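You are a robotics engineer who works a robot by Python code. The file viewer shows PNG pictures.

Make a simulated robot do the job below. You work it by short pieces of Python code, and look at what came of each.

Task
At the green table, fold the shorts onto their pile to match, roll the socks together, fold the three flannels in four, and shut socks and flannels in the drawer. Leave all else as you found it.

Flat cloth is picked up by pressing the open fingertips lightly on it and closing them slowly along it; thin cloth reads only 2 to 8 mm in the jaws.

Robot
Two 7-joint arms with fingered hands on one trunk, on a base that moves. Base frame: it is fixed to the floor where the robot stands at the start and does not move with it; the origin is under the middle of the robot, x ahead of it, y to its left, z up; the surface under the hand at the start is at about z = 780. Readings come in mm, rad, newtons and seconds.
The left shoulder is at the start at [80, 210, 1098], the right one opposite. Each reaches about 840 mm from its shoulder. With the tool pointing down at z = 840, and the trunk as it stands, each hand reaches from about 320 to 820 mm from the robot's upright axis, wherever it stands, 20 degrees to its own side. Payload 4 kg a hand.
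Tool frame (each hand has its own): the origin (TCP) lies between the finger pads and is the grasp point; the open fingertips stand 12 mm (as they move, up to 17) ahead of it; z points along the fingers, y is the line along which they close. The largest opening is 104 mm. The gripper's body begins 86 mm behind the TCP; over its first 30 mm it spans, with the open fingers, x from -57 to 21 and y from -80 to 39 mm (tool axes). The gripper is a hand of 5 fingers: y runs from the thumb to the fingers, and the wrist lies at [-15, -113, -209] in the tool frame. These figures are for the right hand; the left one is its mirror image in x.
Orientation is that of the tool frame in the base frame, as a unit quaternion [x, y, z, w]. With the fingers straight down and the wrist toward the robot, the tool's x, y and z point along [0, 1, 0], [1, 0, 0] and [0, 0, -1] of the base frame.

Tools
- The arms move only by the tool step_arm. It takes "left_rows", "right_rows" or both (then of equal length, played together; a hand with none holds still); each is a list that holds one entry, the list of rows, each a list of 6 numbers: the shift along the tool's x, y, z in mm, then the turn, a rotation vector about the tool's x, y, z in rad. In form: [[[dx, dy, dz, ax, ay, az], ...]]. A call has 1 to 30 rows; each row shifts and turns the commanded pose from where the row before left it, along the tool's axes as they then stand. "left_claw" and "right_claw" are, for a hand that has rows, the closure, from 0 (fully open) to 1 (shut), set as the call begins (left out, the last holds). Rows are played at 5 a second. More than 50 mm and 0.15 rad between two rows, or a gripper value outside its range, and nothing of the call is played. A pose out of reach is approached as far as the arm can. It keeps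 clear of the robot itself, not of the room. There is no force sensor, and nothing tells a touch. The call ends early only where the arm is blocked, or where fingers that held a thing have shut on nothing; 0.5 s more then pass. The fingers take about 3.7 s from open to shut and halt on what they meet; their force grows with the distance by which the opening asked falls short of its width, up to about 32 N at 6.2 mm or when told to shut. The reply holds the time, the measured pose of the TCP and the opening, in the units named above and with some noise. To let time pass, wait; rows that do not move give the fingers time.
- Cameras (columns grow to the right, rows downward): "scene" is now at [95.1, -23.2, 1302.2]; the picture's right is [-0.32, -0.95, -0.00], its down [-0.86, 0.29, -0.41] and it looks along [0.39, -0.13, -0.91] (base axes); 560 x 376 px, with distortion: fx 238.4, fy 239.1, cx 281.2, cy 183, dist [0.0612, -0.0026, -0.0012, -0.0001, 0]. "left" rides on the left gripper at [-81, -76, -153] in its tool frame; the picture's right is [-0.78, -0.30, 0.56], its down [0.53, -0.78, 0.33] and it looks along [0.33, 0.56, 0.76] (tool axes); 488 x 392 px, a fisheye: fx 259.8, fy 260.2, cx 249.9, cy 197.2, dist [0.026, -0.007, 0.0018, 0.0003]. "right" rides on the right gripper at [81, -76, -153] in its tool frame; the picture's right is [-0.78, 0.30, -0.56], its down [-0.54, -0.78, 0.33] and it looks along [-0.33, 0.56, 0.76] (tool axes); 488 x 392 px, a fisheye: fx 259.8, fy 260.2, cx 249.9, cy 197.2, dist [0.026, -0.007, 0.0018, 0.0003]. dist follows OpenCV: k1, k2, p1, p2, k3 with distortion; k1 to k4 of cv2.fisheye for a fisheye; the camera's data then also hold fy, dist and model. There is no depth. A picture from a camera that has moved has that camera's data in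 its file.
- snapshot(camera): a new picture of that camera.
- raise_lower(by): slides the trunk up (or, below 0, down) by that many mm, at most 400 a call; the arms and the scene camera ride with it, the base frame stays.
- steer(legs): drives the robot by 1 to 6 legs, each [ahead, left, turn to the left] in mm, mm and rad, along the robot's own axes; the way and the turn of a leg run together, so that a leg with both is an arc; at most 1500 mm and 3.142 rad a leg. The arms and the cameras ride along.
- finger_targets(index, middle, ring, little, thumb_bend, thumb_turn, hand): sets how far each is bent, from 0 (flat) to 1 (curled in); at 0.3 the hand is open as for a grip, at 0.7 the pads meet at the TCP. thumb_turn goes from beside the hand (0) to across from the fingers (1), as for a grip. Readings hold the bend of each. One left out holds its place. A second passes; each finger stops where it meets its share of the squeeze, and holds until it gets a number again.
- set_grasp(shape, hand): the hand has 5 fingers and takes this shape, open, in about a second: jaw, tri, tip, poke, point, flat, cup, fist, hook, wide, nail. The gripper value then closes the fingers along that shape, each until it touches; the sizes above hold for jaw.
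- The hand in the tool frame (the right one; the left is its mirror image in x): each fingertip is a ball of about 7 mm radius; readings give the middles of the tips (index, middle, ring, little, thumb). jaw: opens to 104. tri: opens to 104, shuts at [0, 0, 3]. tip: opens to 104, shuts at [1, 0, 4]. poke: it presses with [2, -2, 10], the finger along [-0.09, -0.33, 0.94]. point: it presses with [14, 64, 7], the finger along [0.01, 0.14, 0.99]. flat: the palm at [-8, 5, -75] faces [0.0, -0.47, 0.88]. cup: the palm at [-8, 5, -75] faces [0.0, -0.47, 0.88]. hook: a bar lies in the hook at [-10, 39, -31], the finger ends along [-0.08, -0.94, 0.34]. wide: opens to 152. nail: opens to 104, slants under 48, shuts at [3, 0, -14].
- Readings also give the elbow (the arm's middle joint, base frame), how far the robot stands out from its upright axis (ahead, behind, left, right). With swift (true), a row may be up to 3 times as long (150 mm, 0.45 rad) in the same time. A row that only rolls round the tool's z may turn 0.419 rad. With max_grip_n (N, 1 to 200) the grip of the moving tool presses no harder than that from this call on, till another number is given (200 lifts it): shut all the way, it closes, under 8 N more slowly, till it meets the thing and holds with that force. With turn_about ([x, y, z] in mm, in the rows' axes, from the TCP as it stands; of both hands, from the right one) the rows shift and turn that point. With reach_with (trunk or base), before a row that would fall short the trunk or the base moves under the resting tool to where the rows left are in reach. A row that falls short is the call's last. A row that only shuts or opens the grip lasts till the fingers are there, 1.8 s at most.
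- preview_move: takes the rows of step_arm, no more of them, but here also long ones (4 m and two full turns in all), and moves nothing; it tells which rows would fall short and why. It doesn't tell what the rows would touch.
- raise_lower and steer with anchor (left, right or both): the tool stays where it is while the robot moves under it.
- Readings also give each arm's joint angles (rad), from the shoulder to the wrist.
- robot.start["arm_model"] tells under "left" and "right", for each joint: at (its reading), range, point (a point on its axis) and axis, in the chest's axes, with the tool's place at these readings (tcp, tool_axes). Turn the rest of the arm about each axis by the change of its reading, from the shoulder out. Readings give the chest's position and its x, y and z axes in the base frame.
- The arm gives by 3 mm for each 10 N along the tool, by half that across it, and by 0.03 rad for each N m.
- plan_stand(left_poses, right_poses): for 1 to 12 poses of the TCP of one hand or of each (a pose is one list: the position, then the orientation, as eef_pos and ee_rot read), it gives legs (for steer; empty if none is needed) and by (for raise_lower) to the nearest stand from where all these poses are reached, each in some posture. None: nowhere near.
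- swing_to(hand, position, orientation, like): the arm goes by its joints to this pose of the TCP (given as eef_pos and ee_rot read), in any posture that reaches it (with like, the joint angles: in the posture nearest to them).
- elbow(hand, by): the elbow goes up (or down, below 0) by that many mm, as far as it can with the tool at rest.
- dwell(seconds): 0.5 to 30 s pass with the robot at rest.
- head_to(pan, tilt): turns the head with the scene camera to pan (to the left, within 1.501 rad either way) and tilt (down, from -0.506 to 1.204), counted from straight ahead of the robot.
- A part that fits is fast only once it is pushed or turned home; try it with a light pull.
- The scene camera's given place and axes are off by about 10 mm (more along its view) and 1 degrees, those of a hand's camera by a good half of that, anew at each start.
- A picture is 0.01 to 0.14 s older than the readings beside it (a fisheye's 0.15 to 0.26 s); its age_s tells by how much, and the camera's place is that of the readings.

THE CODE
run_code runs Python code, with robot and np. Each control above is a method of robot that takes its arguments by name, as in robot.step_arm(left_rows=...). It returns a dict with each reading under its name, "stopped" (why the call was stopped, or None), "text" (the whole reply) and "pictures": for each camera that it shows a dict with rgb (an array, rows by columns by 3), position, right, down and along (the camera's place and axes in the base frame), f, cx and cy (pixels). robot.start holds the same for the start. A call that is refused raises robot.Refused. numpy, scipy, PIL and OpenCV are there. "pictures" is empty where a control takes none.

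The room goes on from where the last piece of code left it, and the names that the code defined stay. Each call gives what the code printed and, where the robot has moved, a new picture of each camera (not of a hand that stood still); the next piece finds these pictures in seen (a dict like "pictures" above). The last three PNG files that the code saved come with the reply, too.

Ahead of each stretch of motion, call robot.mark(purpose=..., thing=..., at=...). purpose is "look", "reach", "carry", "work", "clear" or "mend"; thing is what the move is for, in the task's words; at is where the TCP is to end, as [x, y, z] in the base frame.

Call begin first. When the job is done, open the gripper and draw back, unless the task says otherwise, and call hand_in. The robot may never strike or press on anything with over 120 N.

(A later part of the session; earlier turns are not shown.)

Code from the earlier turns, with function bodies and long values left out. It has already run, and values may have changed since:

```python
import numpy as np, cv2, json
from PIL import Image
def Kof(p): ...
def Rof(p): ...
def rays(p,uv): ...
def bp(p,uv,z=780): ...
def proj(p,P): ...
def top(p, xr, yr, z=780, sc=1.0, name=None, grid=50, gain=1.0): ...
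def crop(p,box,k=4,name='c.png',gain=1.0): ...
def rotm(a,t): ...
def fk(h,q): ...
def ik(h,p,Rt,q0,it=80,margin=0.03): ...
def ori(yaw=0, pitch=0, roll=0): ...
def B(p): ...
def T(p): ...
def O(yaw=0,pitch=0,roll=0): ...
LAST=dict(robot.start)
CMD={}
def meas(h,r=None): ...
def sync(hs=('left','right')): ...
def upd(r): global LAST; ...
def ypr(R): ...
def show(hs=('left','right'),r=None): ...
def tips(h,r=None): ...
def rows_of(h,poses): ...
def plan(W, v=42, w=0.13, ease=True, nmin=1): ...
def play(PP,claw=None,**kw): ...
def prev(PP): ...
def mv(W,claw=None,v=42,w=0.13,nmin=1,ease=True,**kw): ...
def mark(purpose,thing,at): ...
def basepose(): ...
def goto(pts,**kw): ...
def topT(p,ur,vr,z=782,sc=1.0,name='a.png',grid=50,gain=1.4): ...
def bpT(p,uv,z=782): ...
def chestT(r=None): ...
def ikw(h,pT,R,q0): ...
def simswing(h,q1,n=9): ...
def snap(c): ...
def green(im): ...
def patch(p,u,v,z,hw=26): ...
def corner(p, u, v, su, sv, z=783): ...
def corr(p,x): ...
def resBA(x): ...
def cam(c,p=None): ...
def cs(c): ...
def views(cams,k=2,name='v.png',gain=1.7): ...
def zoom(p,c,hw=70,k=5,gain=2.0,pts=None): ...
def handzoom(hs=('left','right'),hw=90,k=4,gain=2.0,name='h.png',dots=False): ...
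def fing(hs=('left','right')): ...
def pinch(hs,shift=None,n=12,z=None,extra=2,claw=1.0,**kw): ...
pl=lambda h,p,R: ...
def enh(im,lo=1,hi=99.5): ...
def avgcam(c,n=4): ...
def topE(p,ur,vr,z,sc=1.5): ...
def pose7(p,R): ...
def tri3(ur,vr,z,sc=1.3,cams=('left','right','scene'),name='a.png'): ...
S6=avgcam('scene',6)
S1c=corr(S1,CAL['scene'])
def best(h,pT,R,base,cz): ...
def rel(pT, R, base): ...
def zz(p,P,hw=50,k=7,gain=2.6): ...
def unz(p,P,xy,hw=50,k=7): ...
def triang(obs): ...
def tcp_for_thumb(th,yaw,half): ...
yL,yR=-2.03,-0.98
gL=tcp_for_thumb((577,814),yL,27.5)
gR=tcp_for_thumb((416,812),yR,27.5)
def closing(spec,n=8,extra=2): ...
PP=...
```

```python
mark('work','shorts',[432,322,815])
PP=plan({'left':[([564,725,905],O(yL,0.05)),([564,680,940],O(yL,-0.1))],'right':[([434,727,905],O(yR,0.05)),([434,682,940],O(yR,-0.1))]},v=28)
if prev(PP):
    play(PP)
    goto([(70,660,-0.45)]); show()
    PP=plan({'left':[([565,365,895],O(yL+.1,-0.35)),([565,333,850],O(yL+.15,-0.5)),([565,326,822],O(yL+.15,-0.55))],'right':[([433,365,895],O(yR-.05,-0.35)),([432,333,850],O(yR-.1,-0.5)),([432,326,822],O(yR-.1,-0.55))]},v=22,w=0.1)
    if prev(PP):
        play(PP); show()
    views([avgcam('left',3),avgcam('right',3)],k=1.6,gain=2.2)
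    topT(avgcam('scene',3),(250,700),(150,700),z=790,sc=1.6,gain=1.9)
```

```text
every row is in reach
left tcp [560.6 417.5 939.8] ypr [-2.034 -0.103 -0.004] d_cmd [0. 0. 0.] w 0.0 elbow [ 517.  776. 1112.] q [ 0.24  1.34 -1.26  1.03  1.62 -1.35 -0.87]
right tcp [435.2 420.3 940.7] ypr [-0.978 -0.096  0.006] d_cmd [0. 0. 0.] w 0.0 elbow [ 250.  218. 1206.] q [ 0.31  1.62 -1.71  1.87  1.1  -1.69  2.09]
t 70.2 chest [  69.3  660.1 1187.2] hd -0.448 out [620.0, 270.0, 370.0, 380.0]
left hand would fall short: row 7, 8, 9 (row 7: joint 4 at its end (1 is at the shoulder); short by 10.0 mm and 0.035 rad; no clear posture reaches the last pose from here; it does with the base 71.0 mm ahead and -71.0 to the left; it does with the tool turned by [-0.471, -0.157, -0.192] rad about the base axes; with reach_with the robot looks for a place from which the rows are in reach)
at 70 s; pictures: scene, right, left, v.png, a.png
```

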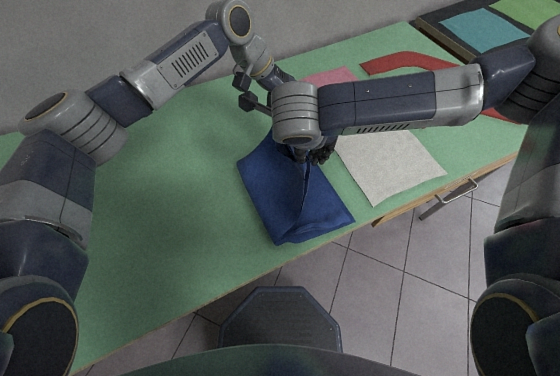

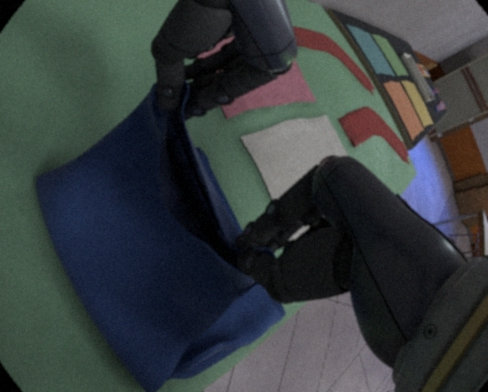

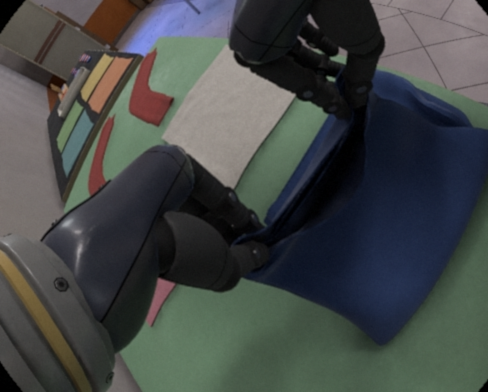

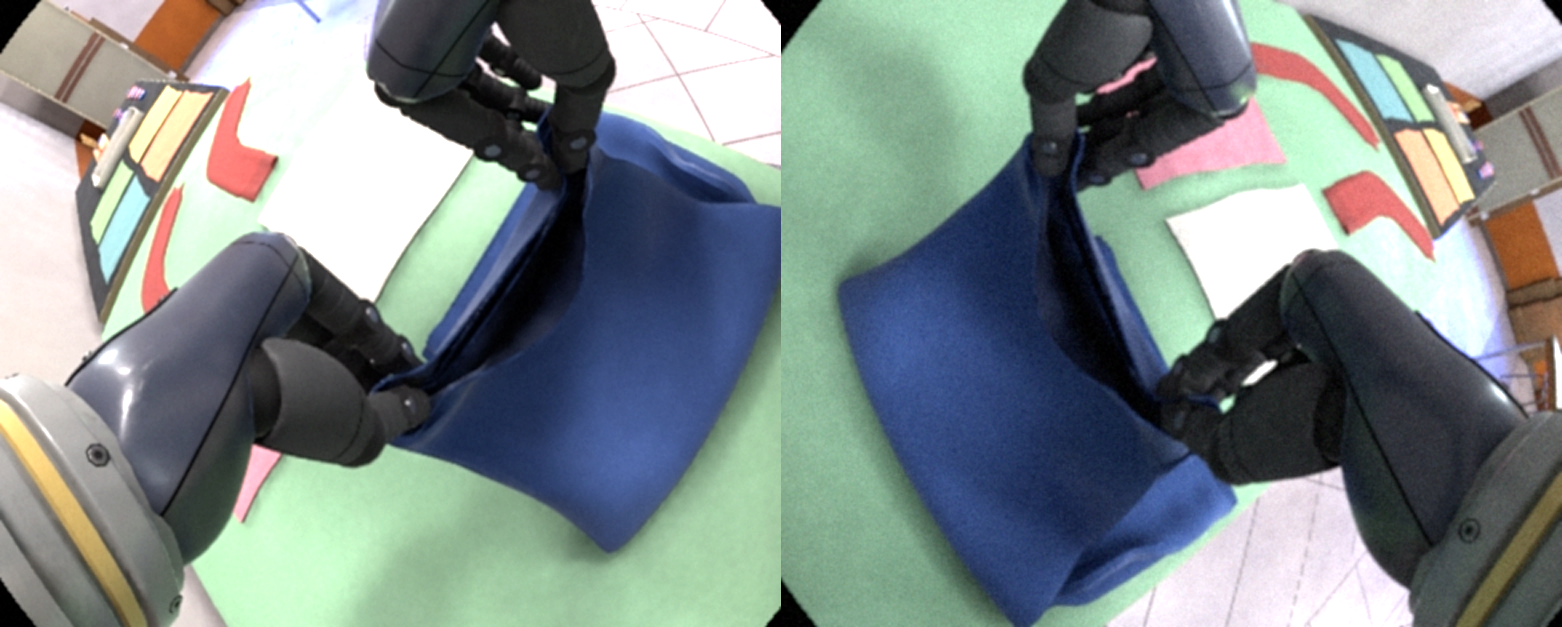

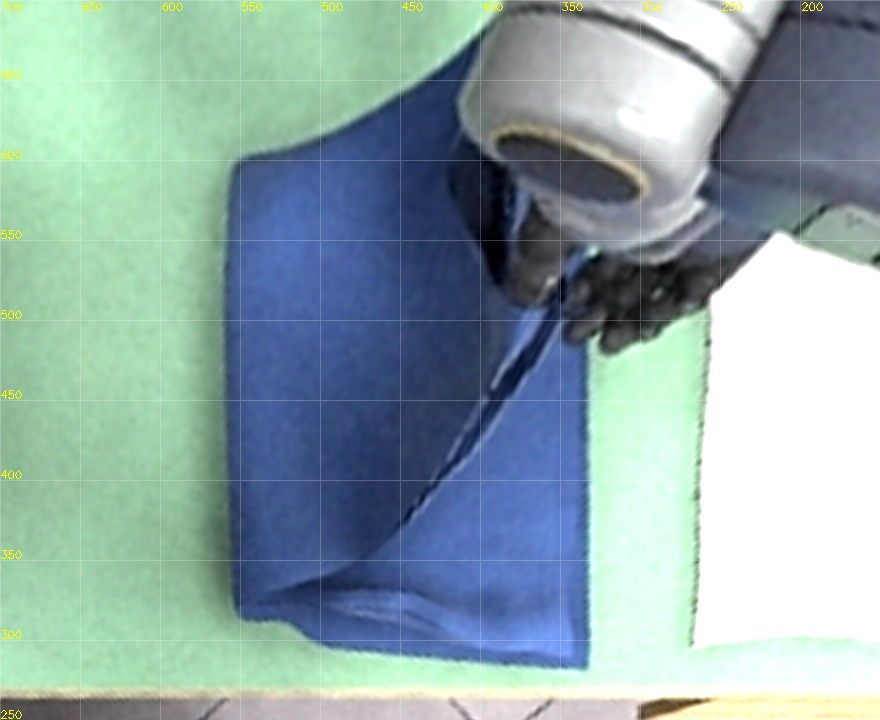

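```python
mark('work','shorts',[432,322,815])
goto([(76,618,-0.45)]); show()
PP=plan({'left':[([565,345,895],O(yL+.15,-0.3)),([565,326,850],O(yL+.25,-0.42)),([565,320,822],O(yL+.3,-0.48))],'right':[([433,345,895],O(yR-.05,-0.3)),([430,326,850],O(yR-.1,-0.42)),([428,320,822],O(yR-.1,-0.48))]},v=22,w=0.1)
if prev(PP):
    play(PP); show()
views([avgcam('left',3),avgcam('right',3)],k=1.6,gain=2.2)
topT(avgcam('scene',3),(250,700),(150,700),z=790,sc=1.6,gain=1.9)
```

```text
left tcp [566.6 374.8 939.5] ypr [-2.037 -0.102 -0.008] d_cmd [0. 0. 0.] w 0.0 elbow [ 524.  733. 1112.] q [ 0.24  1.34 -1.26  1.04  1.62 -1.35 -0.87]
right tcp [442.6 378.4 941. ] ypr [-0.978 -0.097  0.009] d_cmd [0. 0. 0.] w 0.0 elbow [ 256.  175. 1206.] q [ 0.31  1.62 -1.71  1.87  1.1  -1.69  2.09]
t 71.7 chest [  76.4  618.1 1187.2] hd -0.45 out [620.0, 270.0, 370.0, 380.0]
every row is in reach
left tcp [559.9 318.5 822.4] ypr [-1.734 -0.475 -0.011] d_cmd [-5.1 -1.5  0.4] w 0.0 elbow [ 467.  600. 1107.] q [-0.27  1.31 -1.39  0.42  1.41 -1.26 -0.62]
right tcp [431.9 319.7 823.7] ypr [-1.075 -0.47   0.014] d_cmd [ 3.9 -0.3  1.7] w 0.0 elbow [ 184.  133. 1129.] q [ 0.6   1.36 -1.82  1.61  1.16 -1.35  1.75]
t 74.0 chest [  75.7  618.4 1187.3] hd -0.45 out [650.0, 270.0, 290.0, 460.0]
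at 74 s; pictures: scene, right, left, v.png, a.png
```

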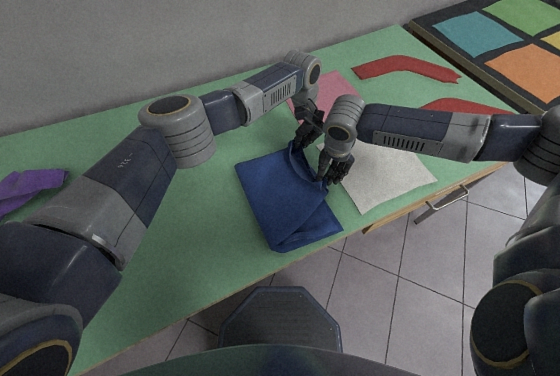

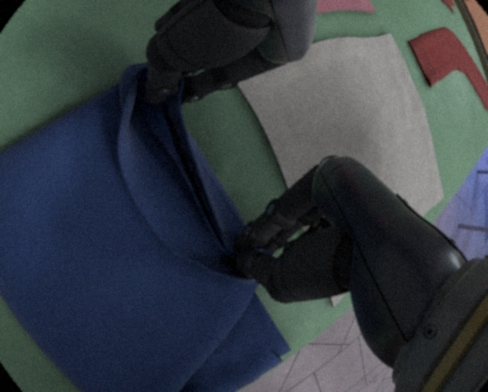

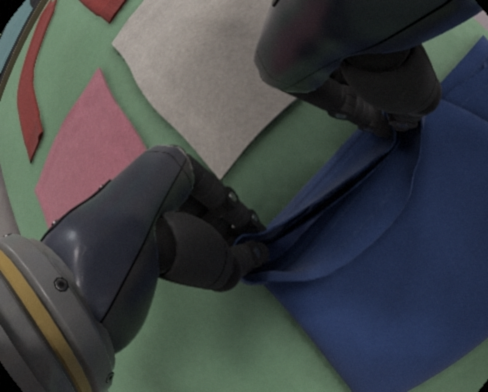

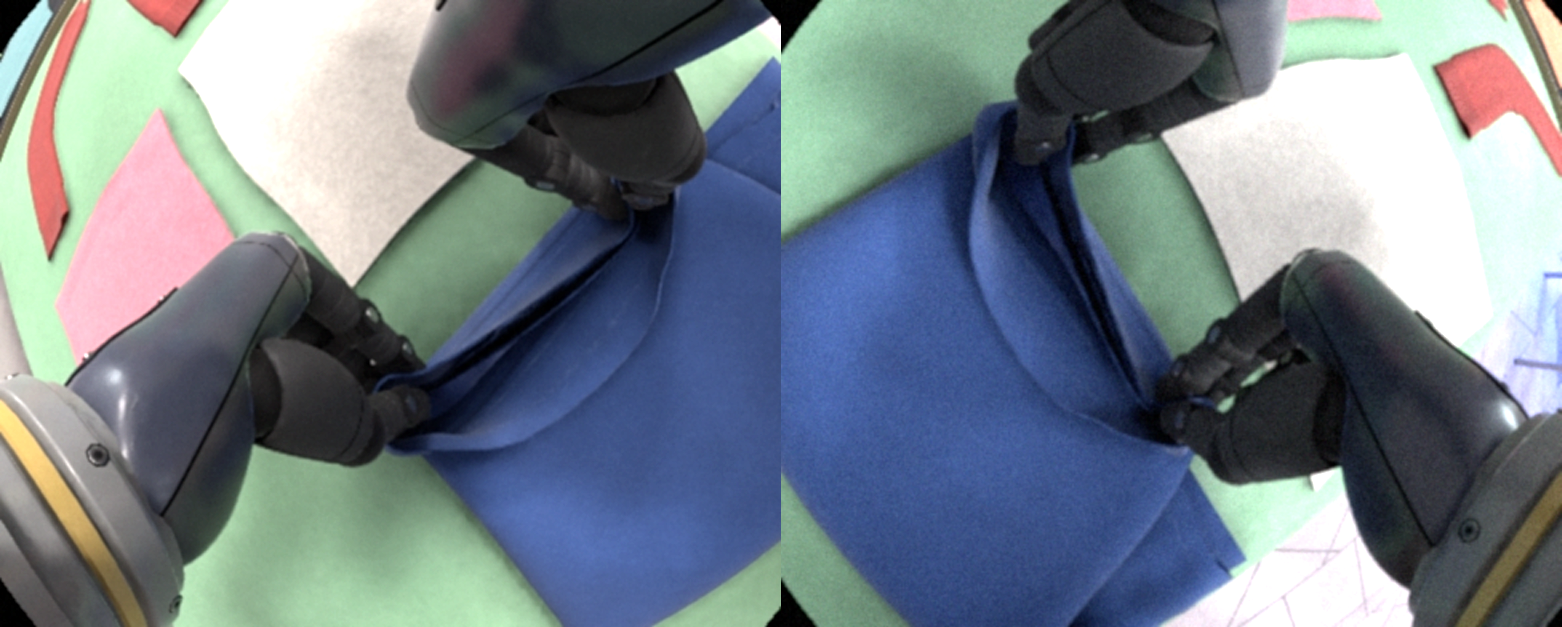

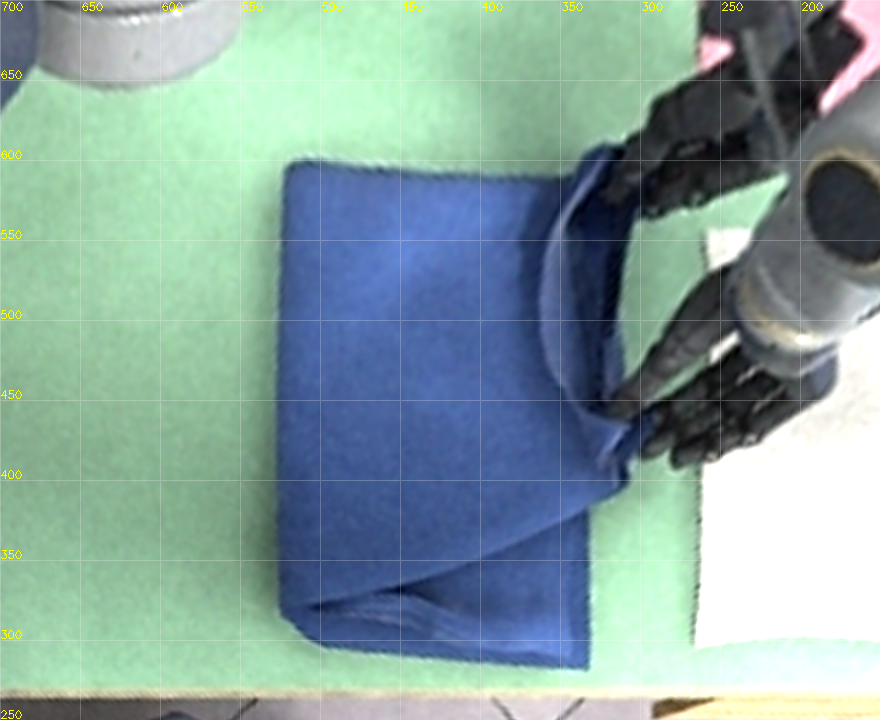

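```python
mark('clear','shorts',[430,290,860])
yl,yr=yL+.3,yR-.1
play({'left':[(B([561,324,817]),O(yl,-0.48)),(B([560,326,813]),O(yl,-0.48))],'right':[(B([431,324,817]),O(yr,-0.48)),(B([432,326,813]),O(yr,-0.48))]})
vv=[325,322,317,310,301,291,281,272,268,272,285]; zz_=[813,813,812,811,810,808,807,808,816,835,860]; pt=[-.48,-.46,-.42,-.36,-.3,-.22,-.15,-.1,-.08,-.08,-.08]
PP={'left':[(B([560,v,z]),O(yl,p)) for v,z,p in zip(vv,zz_,pt)],'right':[(B([432,v,z]),O(yr,p)) for v,z,p in zip(vv,zz_,pt)]}
if prev(PP):
    play(PP,{'left':0.75,'right':0.75}); show()
views([avgcam('left',3),avgcam('right',3)],k=1.6,gain=2.2)
topT(avgcam('scene',3),(250,700),(150,700),z=790,sc=1.6,gain=1.9)
```

```text
every row is in reach
left tcp [560.2 286.  860.3] ypr [-1.729 -0.083  0.002] d_cmd [0.2 1.  0.3] w 27.3 elbow [ 498.  668. 1086.] q [-0.01  1.25 -1.3   0.79  1.47 -1.04 -0.61]
right tcp [432.5 287.1 861.5] ypr [-1.077 -0.079  0.002] d_cmd [0.5 2.1 1.5] w 24.7 elbow [ 199.  135. 1165.] q [ 0.55  1.48 -1.9   1.82  0.86 -1.51  2.04]
t 78.5 chest [  75.9  618.7 1186.7] hd -0.45 out [650.0, 270.0, 300.0, 450.0]
at 79 s; pictures: scene, right, left, v.png, a.png
```

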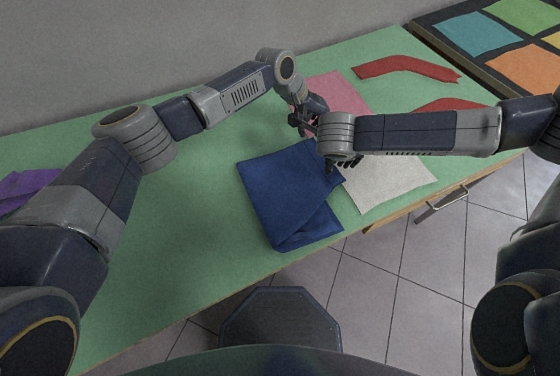

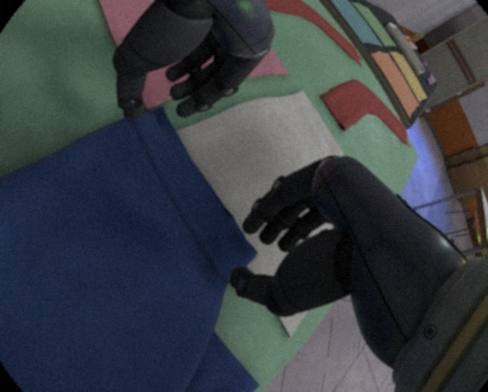

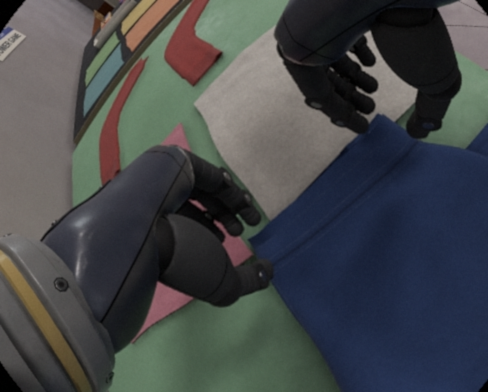

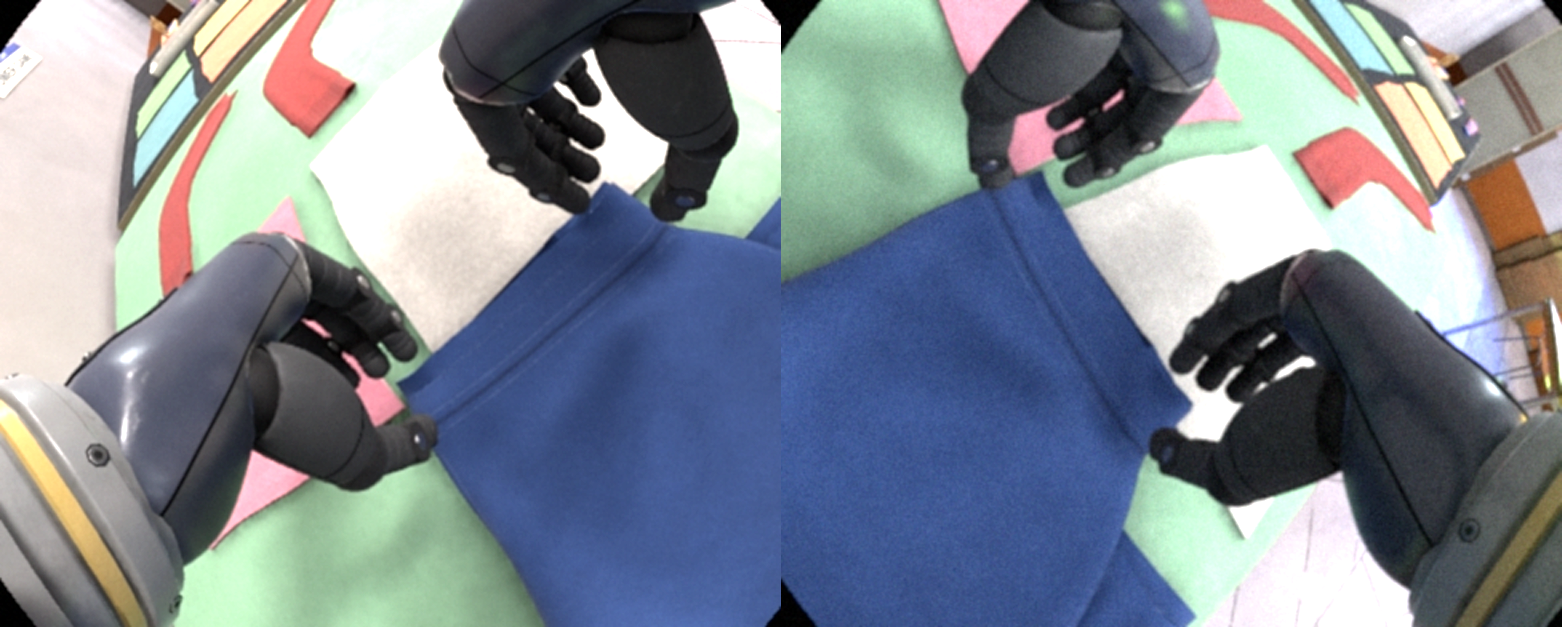

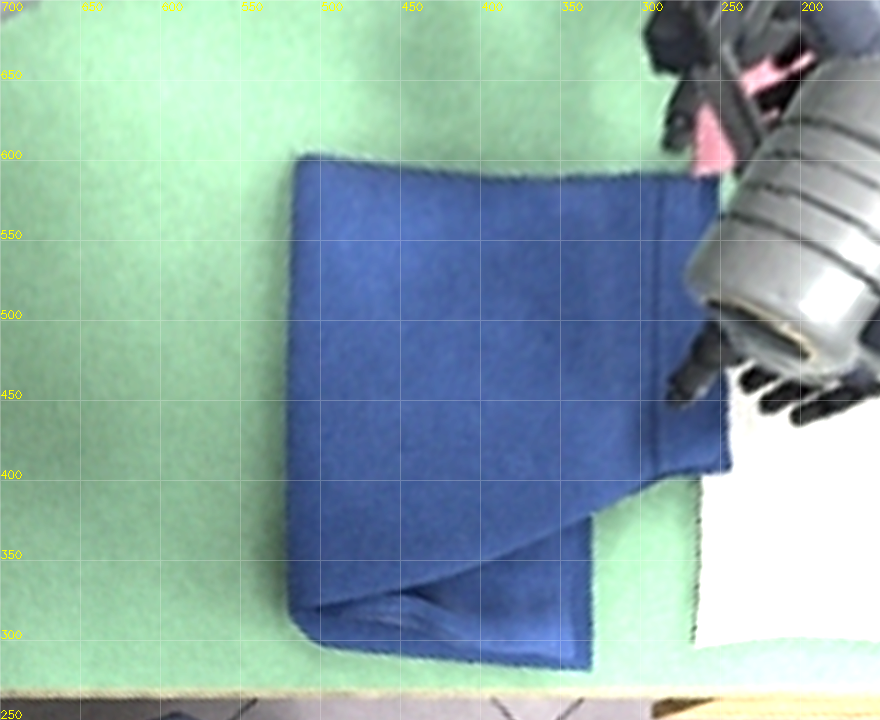

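```python
def chk(base,items,cz=None):
    cz=cz or LAST['chest position'][2]; print(base)
    for h,p,R in items:
        b=best(h,p,R,base,cz); print('  ',h,p,None if b is None else (float(b[1]),b[2],b[3].tolist(),b[4].tolist()))
it=[('left',[565,500,797],O(-1.75,0.2)),('left',[565,490,797],O(-1.75,0.4)),('left',[565,490,930],O(-1.75,0.0)),('right',[362,500,797],O(-1.2,0.2)),('right',[362,490,797],O(-1.2,0.4)),('right',[362,490,930],O(-1.2,0.0))]
for base in [(40,740,-0.5),(20,780,-0.6),(40,800,-0.6)]: chk(base,it)
```

```text
(40, 740, -0.5)
   left [565, 500, 797] (0.96, 303, [0.45, 0.88, -1.14, 0.99, 1.5, -0.98, -1.09], [436.0, 895.0, 988.0])
   left [565, 490, 797] (0.9, 289, [0.47, 0.8, -1.08, 0.93, 1.72, -0.94, -1.35], [420.0, 899.0, 972.0])
   left [565, 490, 930] (0.72, 339, [0.34, 1.16, -1.06, 1.11, 1.36, -1.29, -0.67], [481.0, 863.0, 1058.0])
   right [362, 500, 797] (0.23, 211, [-0.06, 1.34, -2.17, 1.68, 0.83, -1.77, 2.68], [268.0, 378.0, 1131.0])
   right [362, 490, 797] (0.12, 190, [-0.3, 1.43, -2.4, 1.6, 1.0, -1.76, 2.88], [299.0, 448.0, 1160.0])
   right [362, 490, 930] (0.33, 245, [0.16, 1.77, -1.91, 1.92, 1.24, -1.68, 2.47], [227.0, 325.0, 1255.0])
(20, 780, -0.6)
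   left [565, 500, 797] (0.86, 308, [0.45, 0.91, -1.09, 0.89, 1.52, -0.97, -1.11], [435.0, 894.0, 995.0])
   left [565, 490, 797] (0.8, 295, [0.47, 0.84, -1.03, 0.84, 1.74, -0.93, -1.37], [421.0, 899.0, 979.0])
   left [565, 490, 930] (0.73, 343, [0.36, 1.19, -1.02, 1.01, 1.35, -1.28, -0.7], [474.0, 862.0, 1065.0])
   right [362, 500, 797] (0.25, 149, [-0.09, 0.33, -0.92, 1.58, -0.6, -1.76, 1.46], [33.0, 508.0, 899.0])
   right [362, 490, 797] (0.28, 144, [-0.08, 0.28, -1.01, 1.52, -0.81, -1.73, 1.55], [22.0, 512.0, 896.0])
   right [362, 490, 930] (0.3, 283, [0.19, 1.64, -1.81, 1.79, 1.07, -1.71, 2.21], [163.0, 337.0, 1214.0])
(40, 800, -0.6)
   left [565, 500, 797] (0.89, 305, [0.42, 0.9, -1.11, 0.92, 1.49, -0.93, -1.04], [453.0, 906.0, 994.0])
   left [565, 490, 797] (0.84, 291, [0.44, 0.83, -1.06, 0.88, 1.72, -0.87, -1.31], [438.0, 913.0, 977.0])
   left [565, 490, 930] (0.75, 340, [0.31, 1.19, -1.03, 1.02, 1.33, -1.25, -0.64], [492.0, 869.0, 1065.0])
   right [362, 500, 797] (0.3, 141, [0.06, 0.24, -0.98, 1.67, -0.65, -1.71, 1.39], [24.0, 534.0, 893.0])
   right [362, 490, 797] (0.35, 136, [0.11, 0.18, -1.1, 1.61, -0.89, -1.65, 1.48], [9.0, 540.0, 891.0])
   right [362, 490, 930] (0.32, 278, [0.29, 1.66, -1.83, 1.87, 1.06, -1.68, 2.21], [160.0, 341.0, 1221.0])
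at 79 s; pictures: none, as the robot has not moved
```

```python
mark('reach','shorts',[370,503,797])
goto([(20,790,-0.62)]); show()
yL,yR=-1.72,-1.2
gL=tcp_for_thumb((566,530),yL,28.5); gR=tcp_for_thumb((358,533),yR,28.5); print(gL,gR)
PP=plan({'left':[([gL[0],gL[1]+2,835],O(yL,0.16))],'right':[([gR[0],gR[1]+2,835],O(yR,0.16))]},v=36,w=0.1)
if prev(PP):
    play(PP,{'left':0.59,'right':0.59}); show()
    La,Ra=avgcam('left',3),avgcam('right',3)
    views([La,Ra],k=1.6,gain=2.2)
    Image.fromarray(np.hstack([topT(p,(280,640),(400,620),z=788,sc=2,name=None,gain=2.2) for p in (La,Ra,avgcam('scene',3))])).save('a.png')
```

```text
left tcp [439.3 376.7 860.5] ypr [-1.904e+00 -8.000e-02  1.000e-03] d_cmd [0. 0. 0.] w 27.3 elbow [ 444.  763. 1086.] q [-0.01  1.25 -1.3   0.78  1.47 -1.04 -0.61]
right tcp [313.3 399.8 861.2] ypr [-1.254e+00 -7.800e-02  1.000e-03] d_cmd [0. 0. 0.] w 24.7 elbow [  57.  291. 1164.] q [ 0.55  1.48 -1.91  1.82  0.86 -1.51  2.04]
t 80.6 chest [  19.9  788.9 1186.7] hd -0.625 out [650.0, 270.0, 300.0, 450.0]
[561.76345504 501.81664167] [368.327196   506.43688605]
every row is in reach
left tcp [561.8 503.5 835.1] ypr [-1.722e+00  1.610e-01 -1.000e-03] d_cmd [ 0.  -0.3  0.1] w 42.6 elbow [ 457.  913. 1023.] q [ 0.54  1.02 -1.24  1.04  1.53 -0.95 -0.89]
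right tcp [368.6 508.5 835.2] ypr [-1.205  0.16   0.004] d_cmd [0.3 0.1 0.2] w 40.8 elbow [ 182.  383. 1126.] q [ 0.02  1.34 -1.96  1.63  0.7  -1.77  2.34]
t 83.2 chest [  20.6  789.9 1186.6] hd -0.625 out [680.0, 270.0, 430.0, 300.0]
at 83 s; pictures: scene, right, left, v.png, a.png
```

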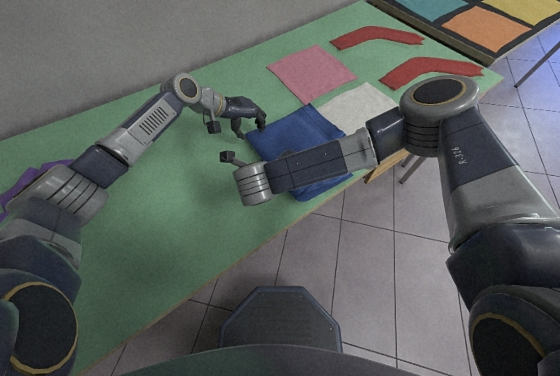

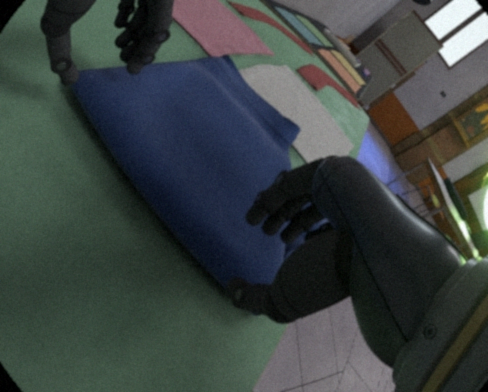

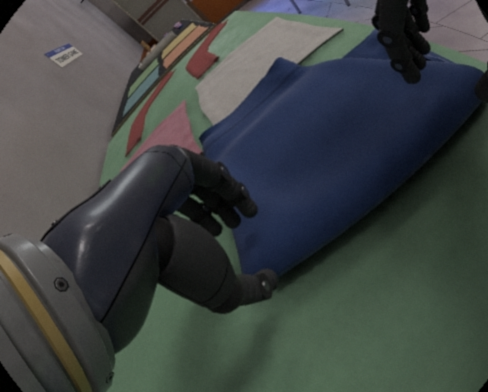

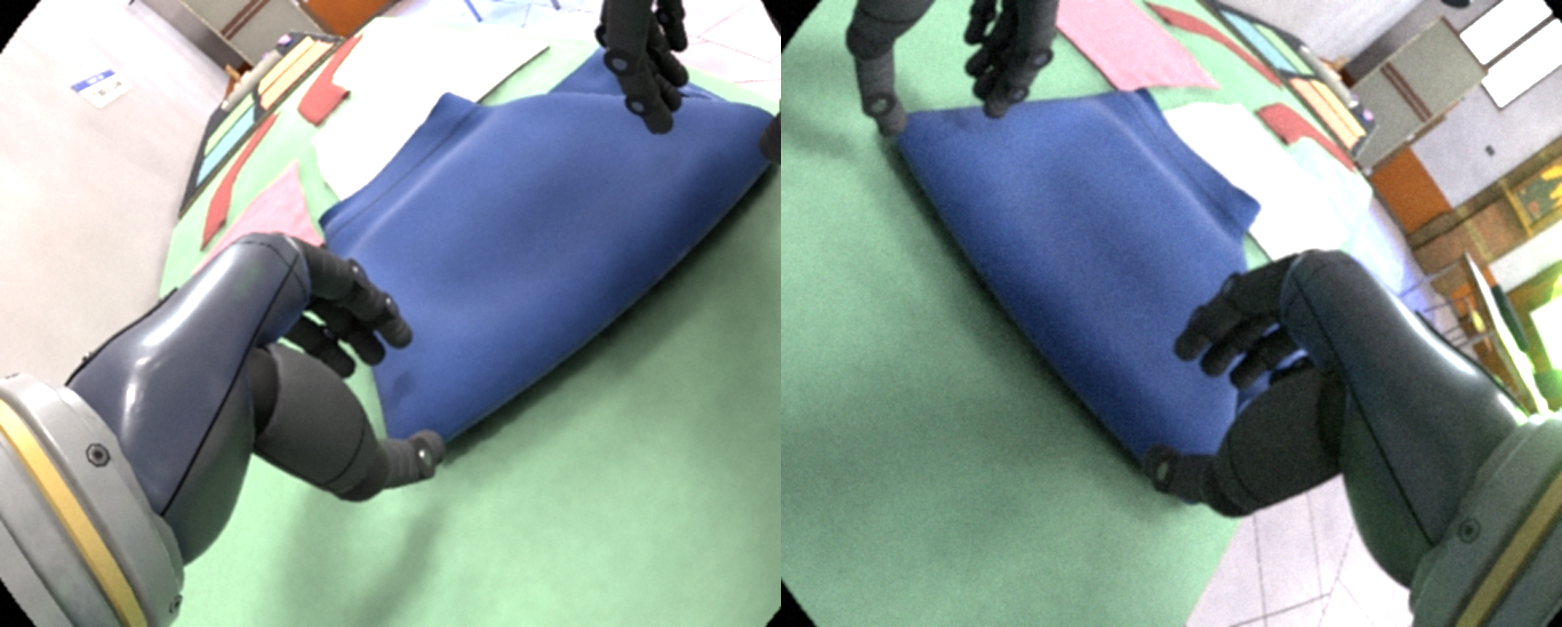

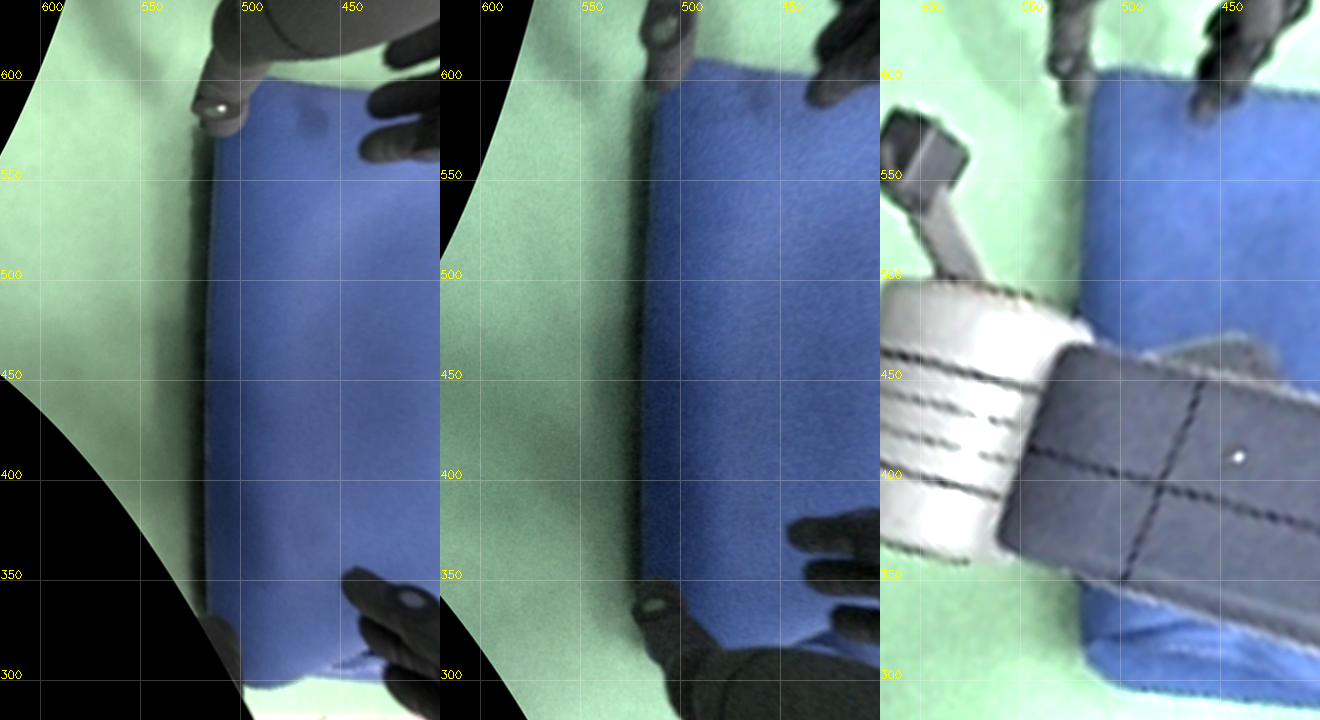

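```python
mark('reach','shorts',[*gR,796])
mv({'left':[([*gL,796],O(yL,0.2))],'right':[([*gR,796],O(yR,0.2))]},v=14); show(); fing()
mark('work','shorts',[gR[0]+5,gR[1]-14,796])
play(closing({'left':(gL,yL,16,796,795,0.2,0.42),'right':(gR,yR,16,796,795,0.2,0.42)}),{'left':1,'right':1}); show(); fing()
views([avgcam('left',3),avgcam('right',3)],k=1.6,gain=2.2)
```

```text
left tcp [561.4 502.4 798.1] ypr [-1.722  0.202  0.002] d_cmd [-0.4  0.5  2.1] w 42.9 elbow [ 442.  909. 1002.] q [ 0.52  0.93 -1.21  0.95  1.56 -0.9  -1.04]
right tcp [368.  506.7 798.3] ypr [-1.204  0.203  0.004] d_cmd [-0.3  0.3  2.3] w 41.1 elbow [ 183.  394. 1102.] q [-0.01  1.25 -2.02  1.55  0.62 -1.74  2.38]
t 84.7 chest [  19.6  791.  1186.8] hd -0.625 out [680.0, 270.0, 420.0, 290.0]
left bend [0.54, 0.54, 0.54, 0.54, 0.53, 1.0] tips(tool) [[-5.9, 28.3, 3.9], [10.5, 27.7, 4.4], [0.4, -28.8, 2.7]] tipz [799.9 799.4 803.8 789.7]
right bend [0.54, 0.54, 0.54, 0.53, 0.55, 1.0] tips(tool) [[6.6, 28.2, 4.0], [-11.1, 28.5, 3.7], [0.1, -28.4, 3.0]] tipz [800.1 800.4 803.2 789.6]
left tcp [560.1 486.8 799.3] ypr [-1.718  0.425  0.007] d_cmd [0.7 0.8 4.3] w 0.0 elbow [417. 909. 973.] q [ 0.52  0.81 -1.05  0.9   1.73 -0.87 -1.33]
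right tcp [375.4 492.4 798.8] ypr [-1.198  0.42   0.004] d_cmd [1.3 0.8 3.8] w 0.5 elbow [ 199.  419. 1096.] q [-0.11  1.23 -2.12  1.46  0.52 -1.84  2.46]
t 87.2 chest [  19.2  791.6 1186.7] hd -0.625 out [670.0, 270.0, 400.0, 280.0]
left bend [0.7, 0.7, 0.71, 0.72, 0.64, 1.0] tips(tool) [[-6.5, 4.9, 5.1], [9.1, 4.8, 5.3], [-1.4, -12.9, 2.0]] tipz [796.6 796.5 798.9 792.1]
right bend [0.7, 0.71, 0.71, 0.72, 0.64, 1.0] tips(tool) [[5.3, 5.1, 3.8], [-13.0, 3.8, 3.8], [2.2, -13.6, 2.5]] tipz [797.4 796.8 798.6 791. ]
at 87 s; pictures: scene, right, left, v.png
```

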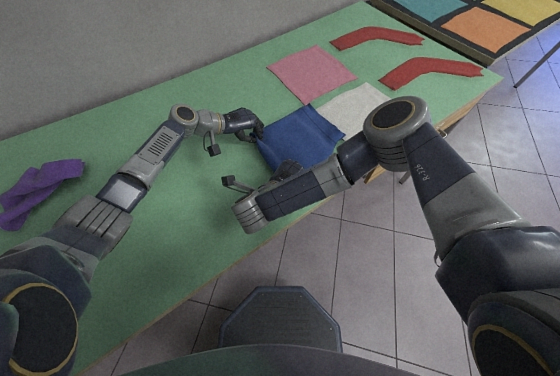

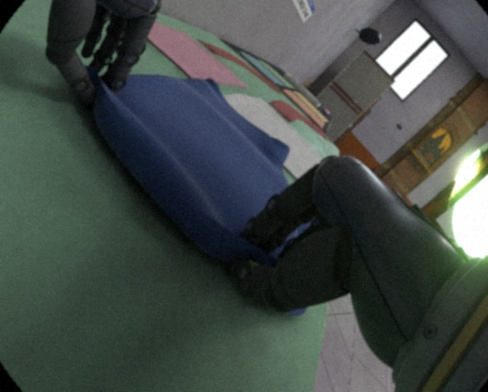

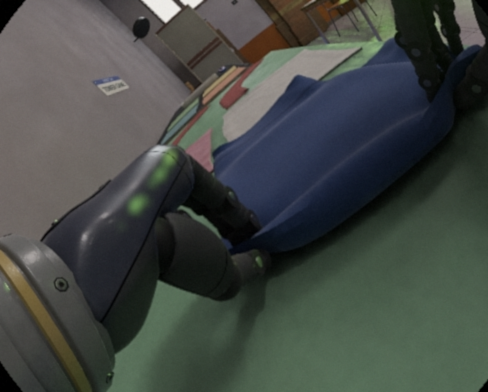

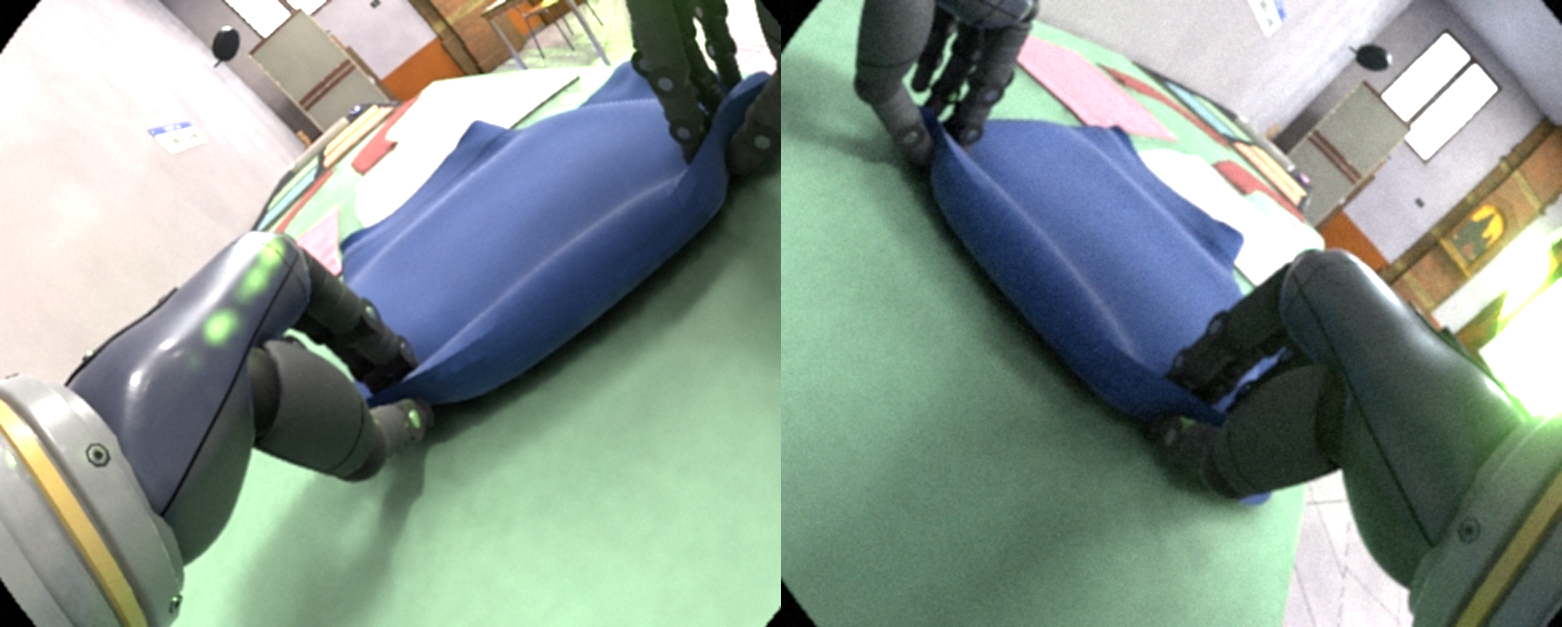

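```python
mark('carry','shorts',[375,470,1075])
PP=plan({'left':[([560,484,830],O(yL,0.33)),([560,470,905],O(yL,0.1))],'right':[([375,489,830],O(yR,0.33)),([375,474,905],O(yR,0.1))]},v=24,w=0.1)
if prev(PP):
    play(PP); r=upd(robot.raise_lower(by=170)); sync(); show()
    views([avgcam('left',2),avgcam('right',2)],k=1.6,gain=2.2)
Image.fromarray(np.vstack([topT(p,(0,700),(-500,1700),z=10,sc=0.6,name=None,grid=100,gain=1.6) for p in (S6,S1c)])).save('a.png')
```

```text
every row is in reach
left tcp [ 560.8  469.9 1073.9] ypr [-1.717  0.101 -0.004] d_cmd [0. 0. 0.] w 0.0 elbow [ 481.  881. 1242.] q [ 0.43  1.2  -1.24  1.02  1.53 -1.03 -0.7 ]
right tcp [ 375.4  473.5 1074.3] ypr [-1.199  0.101 -0.   ] d_cmd [0. 0. 0.] w 0.0 elbow [ 154.  346. 1340.] q [ 0.18  1.5  -1.82  1.73  0.84 -1.76  2.16]
t 92.0 chest [  21.8  789.  1356.4] hd -0.625 out [690.0, 270.0, 420.0, 340.0]
at 94 s; pictures: scene, right, left, v.png, a.png
```

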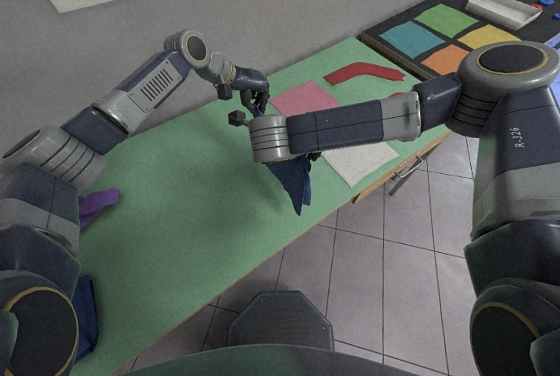

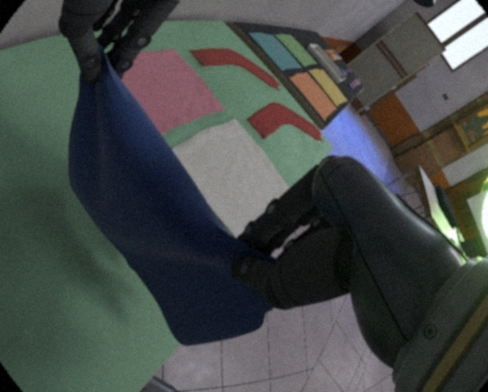

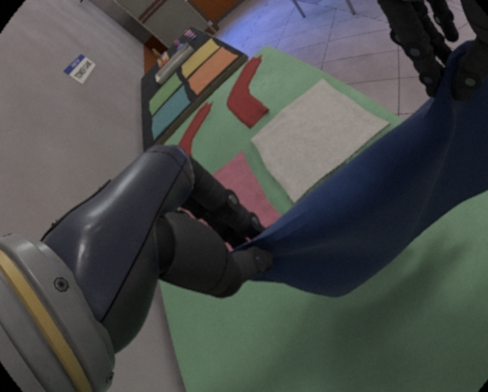

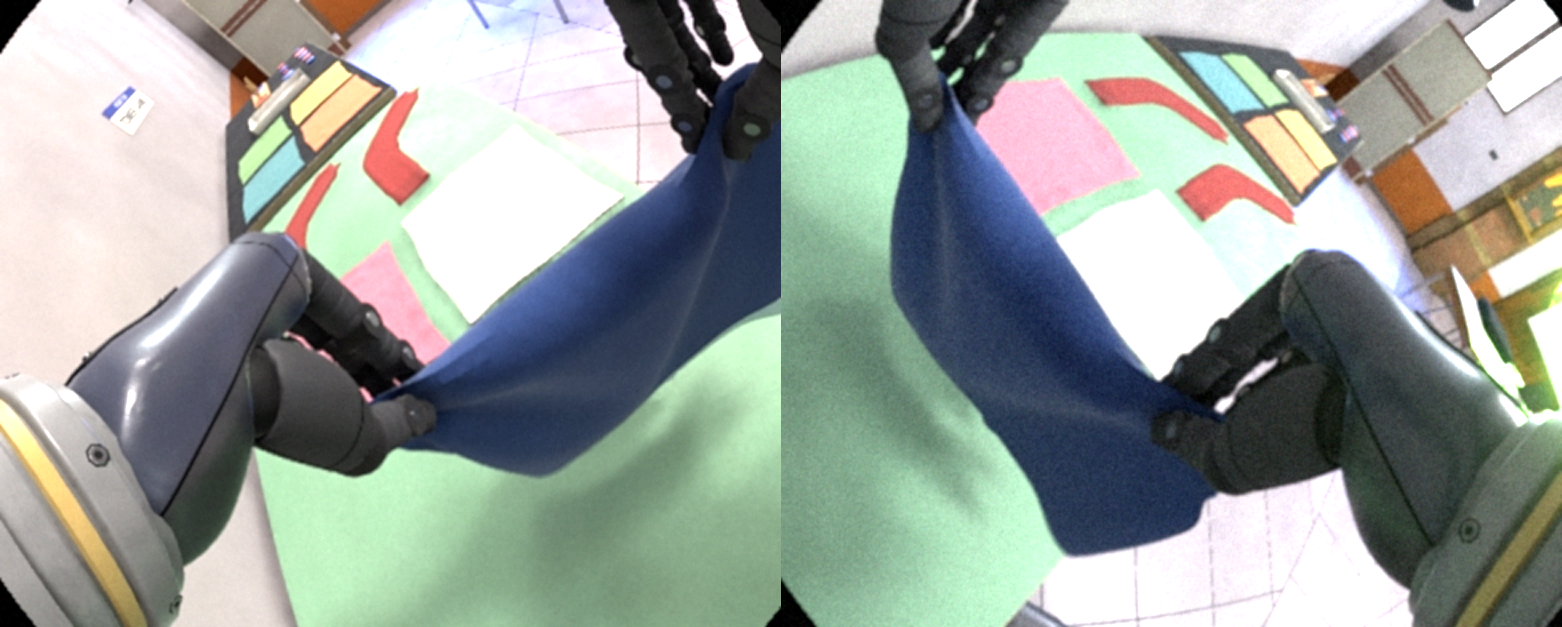

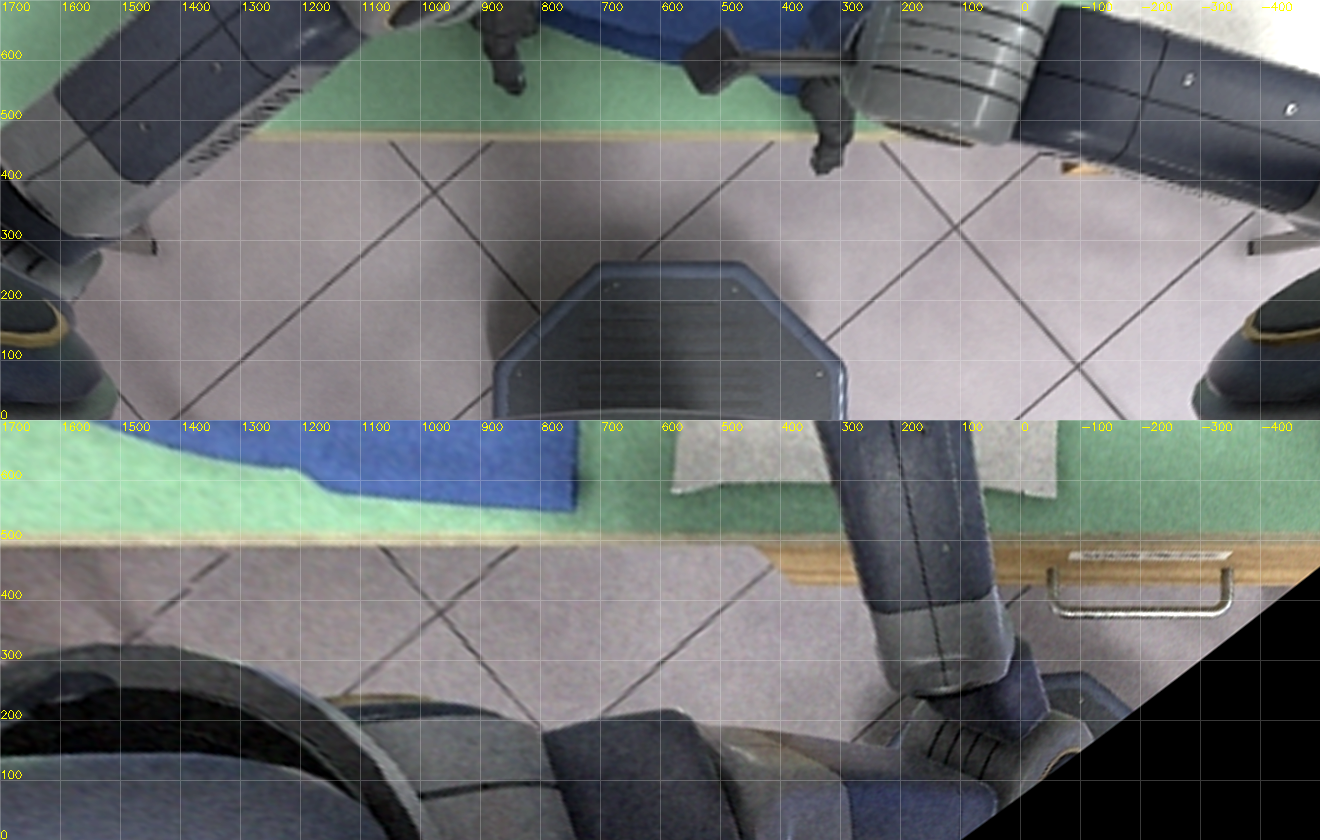

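```python
mark('carry','shorts',[622,1193,1060])
goto([(-20,1235,0.0)]); show()
def rigid(mid2,dyaw,n=5,dpitch=0,z=None):
    # move both hands as one: midpoint to mid2, turned by dyaw about the vertical
    pl,Rl=CMD['left']; pr,Rr=CMD['right']; pl,pr=T(pl),T(pr); m=(pl+pr)/2; W={'left':[],'right':[]}
    for s in np.linspace(0,1,n+1)[1:]:
        D=rotm([0,0,1],dyaw*s); c=m+(np.array(mid2)-m)*s
        W['left'].append((c+D@(pl-m),D@Rl@rotm([1,0,0],-dpitch*s))); W['right'].append((c+D@(pr-m),D@Rr@rotm([1,0,0],-dpitch*s)))
    return W
d=T(CMD['left'][0])-T(CMD['right'][0]); dy=np.pi/2-np.arctan2(d[1],d[0]); print(dy,np.linalg.norm(d))
PP=plan(rigid([628,1286,1062],dy),v=22,w=0.09)
if prev(PP):
    play(PP); show()
    Sa,La,Ra=avgcam('scene',3),avgcam('left',3),avgcam('right',3)
    views([La,Ra],k=1.6,gain=2.2); crop(Sa,(140,60,420,300),4,'c.png',2.0)
    topT(Sa,(250,750),(1000,1550),z=800,sc=1.6,gain=1.9)
```

```text
STOPPED: stopped in leg 1: the robot was blocked (the scanner: something stands in the base's way); the commanded pose is now the measured one
left tcp [ 648.4  926.6 1075.1] ypr [-1.37   0.102 -0.002] d_cmd [0. 0. 0.] w 0.0 elbow [ 434. 1286. 1242.] q [ 0.43  1.2  -1.24  1.03  1.53 -1.03 -0.69]
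right tcp [ 473.1  866.9 1075.1] ypr [-0.853  0.101  0.001] d_cmd [0. 0. 0.] w 0.0 elbow [ 309.  671. 1340.] q [ 0.18  1.5  -1.82  1.73  0.84 -1.76  2.16]
t 101.0 chest [  33.3 1043.3 1356.4] hd -0.278 out [690.0, 270.0, 420.0, 340.0]
1.2426964450473932 185.17607836867052
every row is in reach
left tcp [ 627.8 1379.1 1061.5] ypr [-0.127  0.105  0.003] d_cmd [-0.2  0.5 -0.5] w 0.0 elbow [ 206. 1471. 1190.] q [ 1.6   1.   -1.35  1.6   0.96 -1.02  0.04]
right tcp [ 627.3 1194.5 1061.8] ypr [0.389 0.102 0.   ] d_cmd [-0.7  1.  -0.2] w 0.0 elbow [ 340.  884. 1318.] q [-0.56  1.43 -1.71  0.62  1.09 -0.76  0.78]
t 107.6 chest [  32.8 1046.2 1356.2] hd -0.278 out [580.0, 270.0, 550.0, 300.0]
at 108 s; pictures: scene, right, left, v.png, c.png, a.png
```

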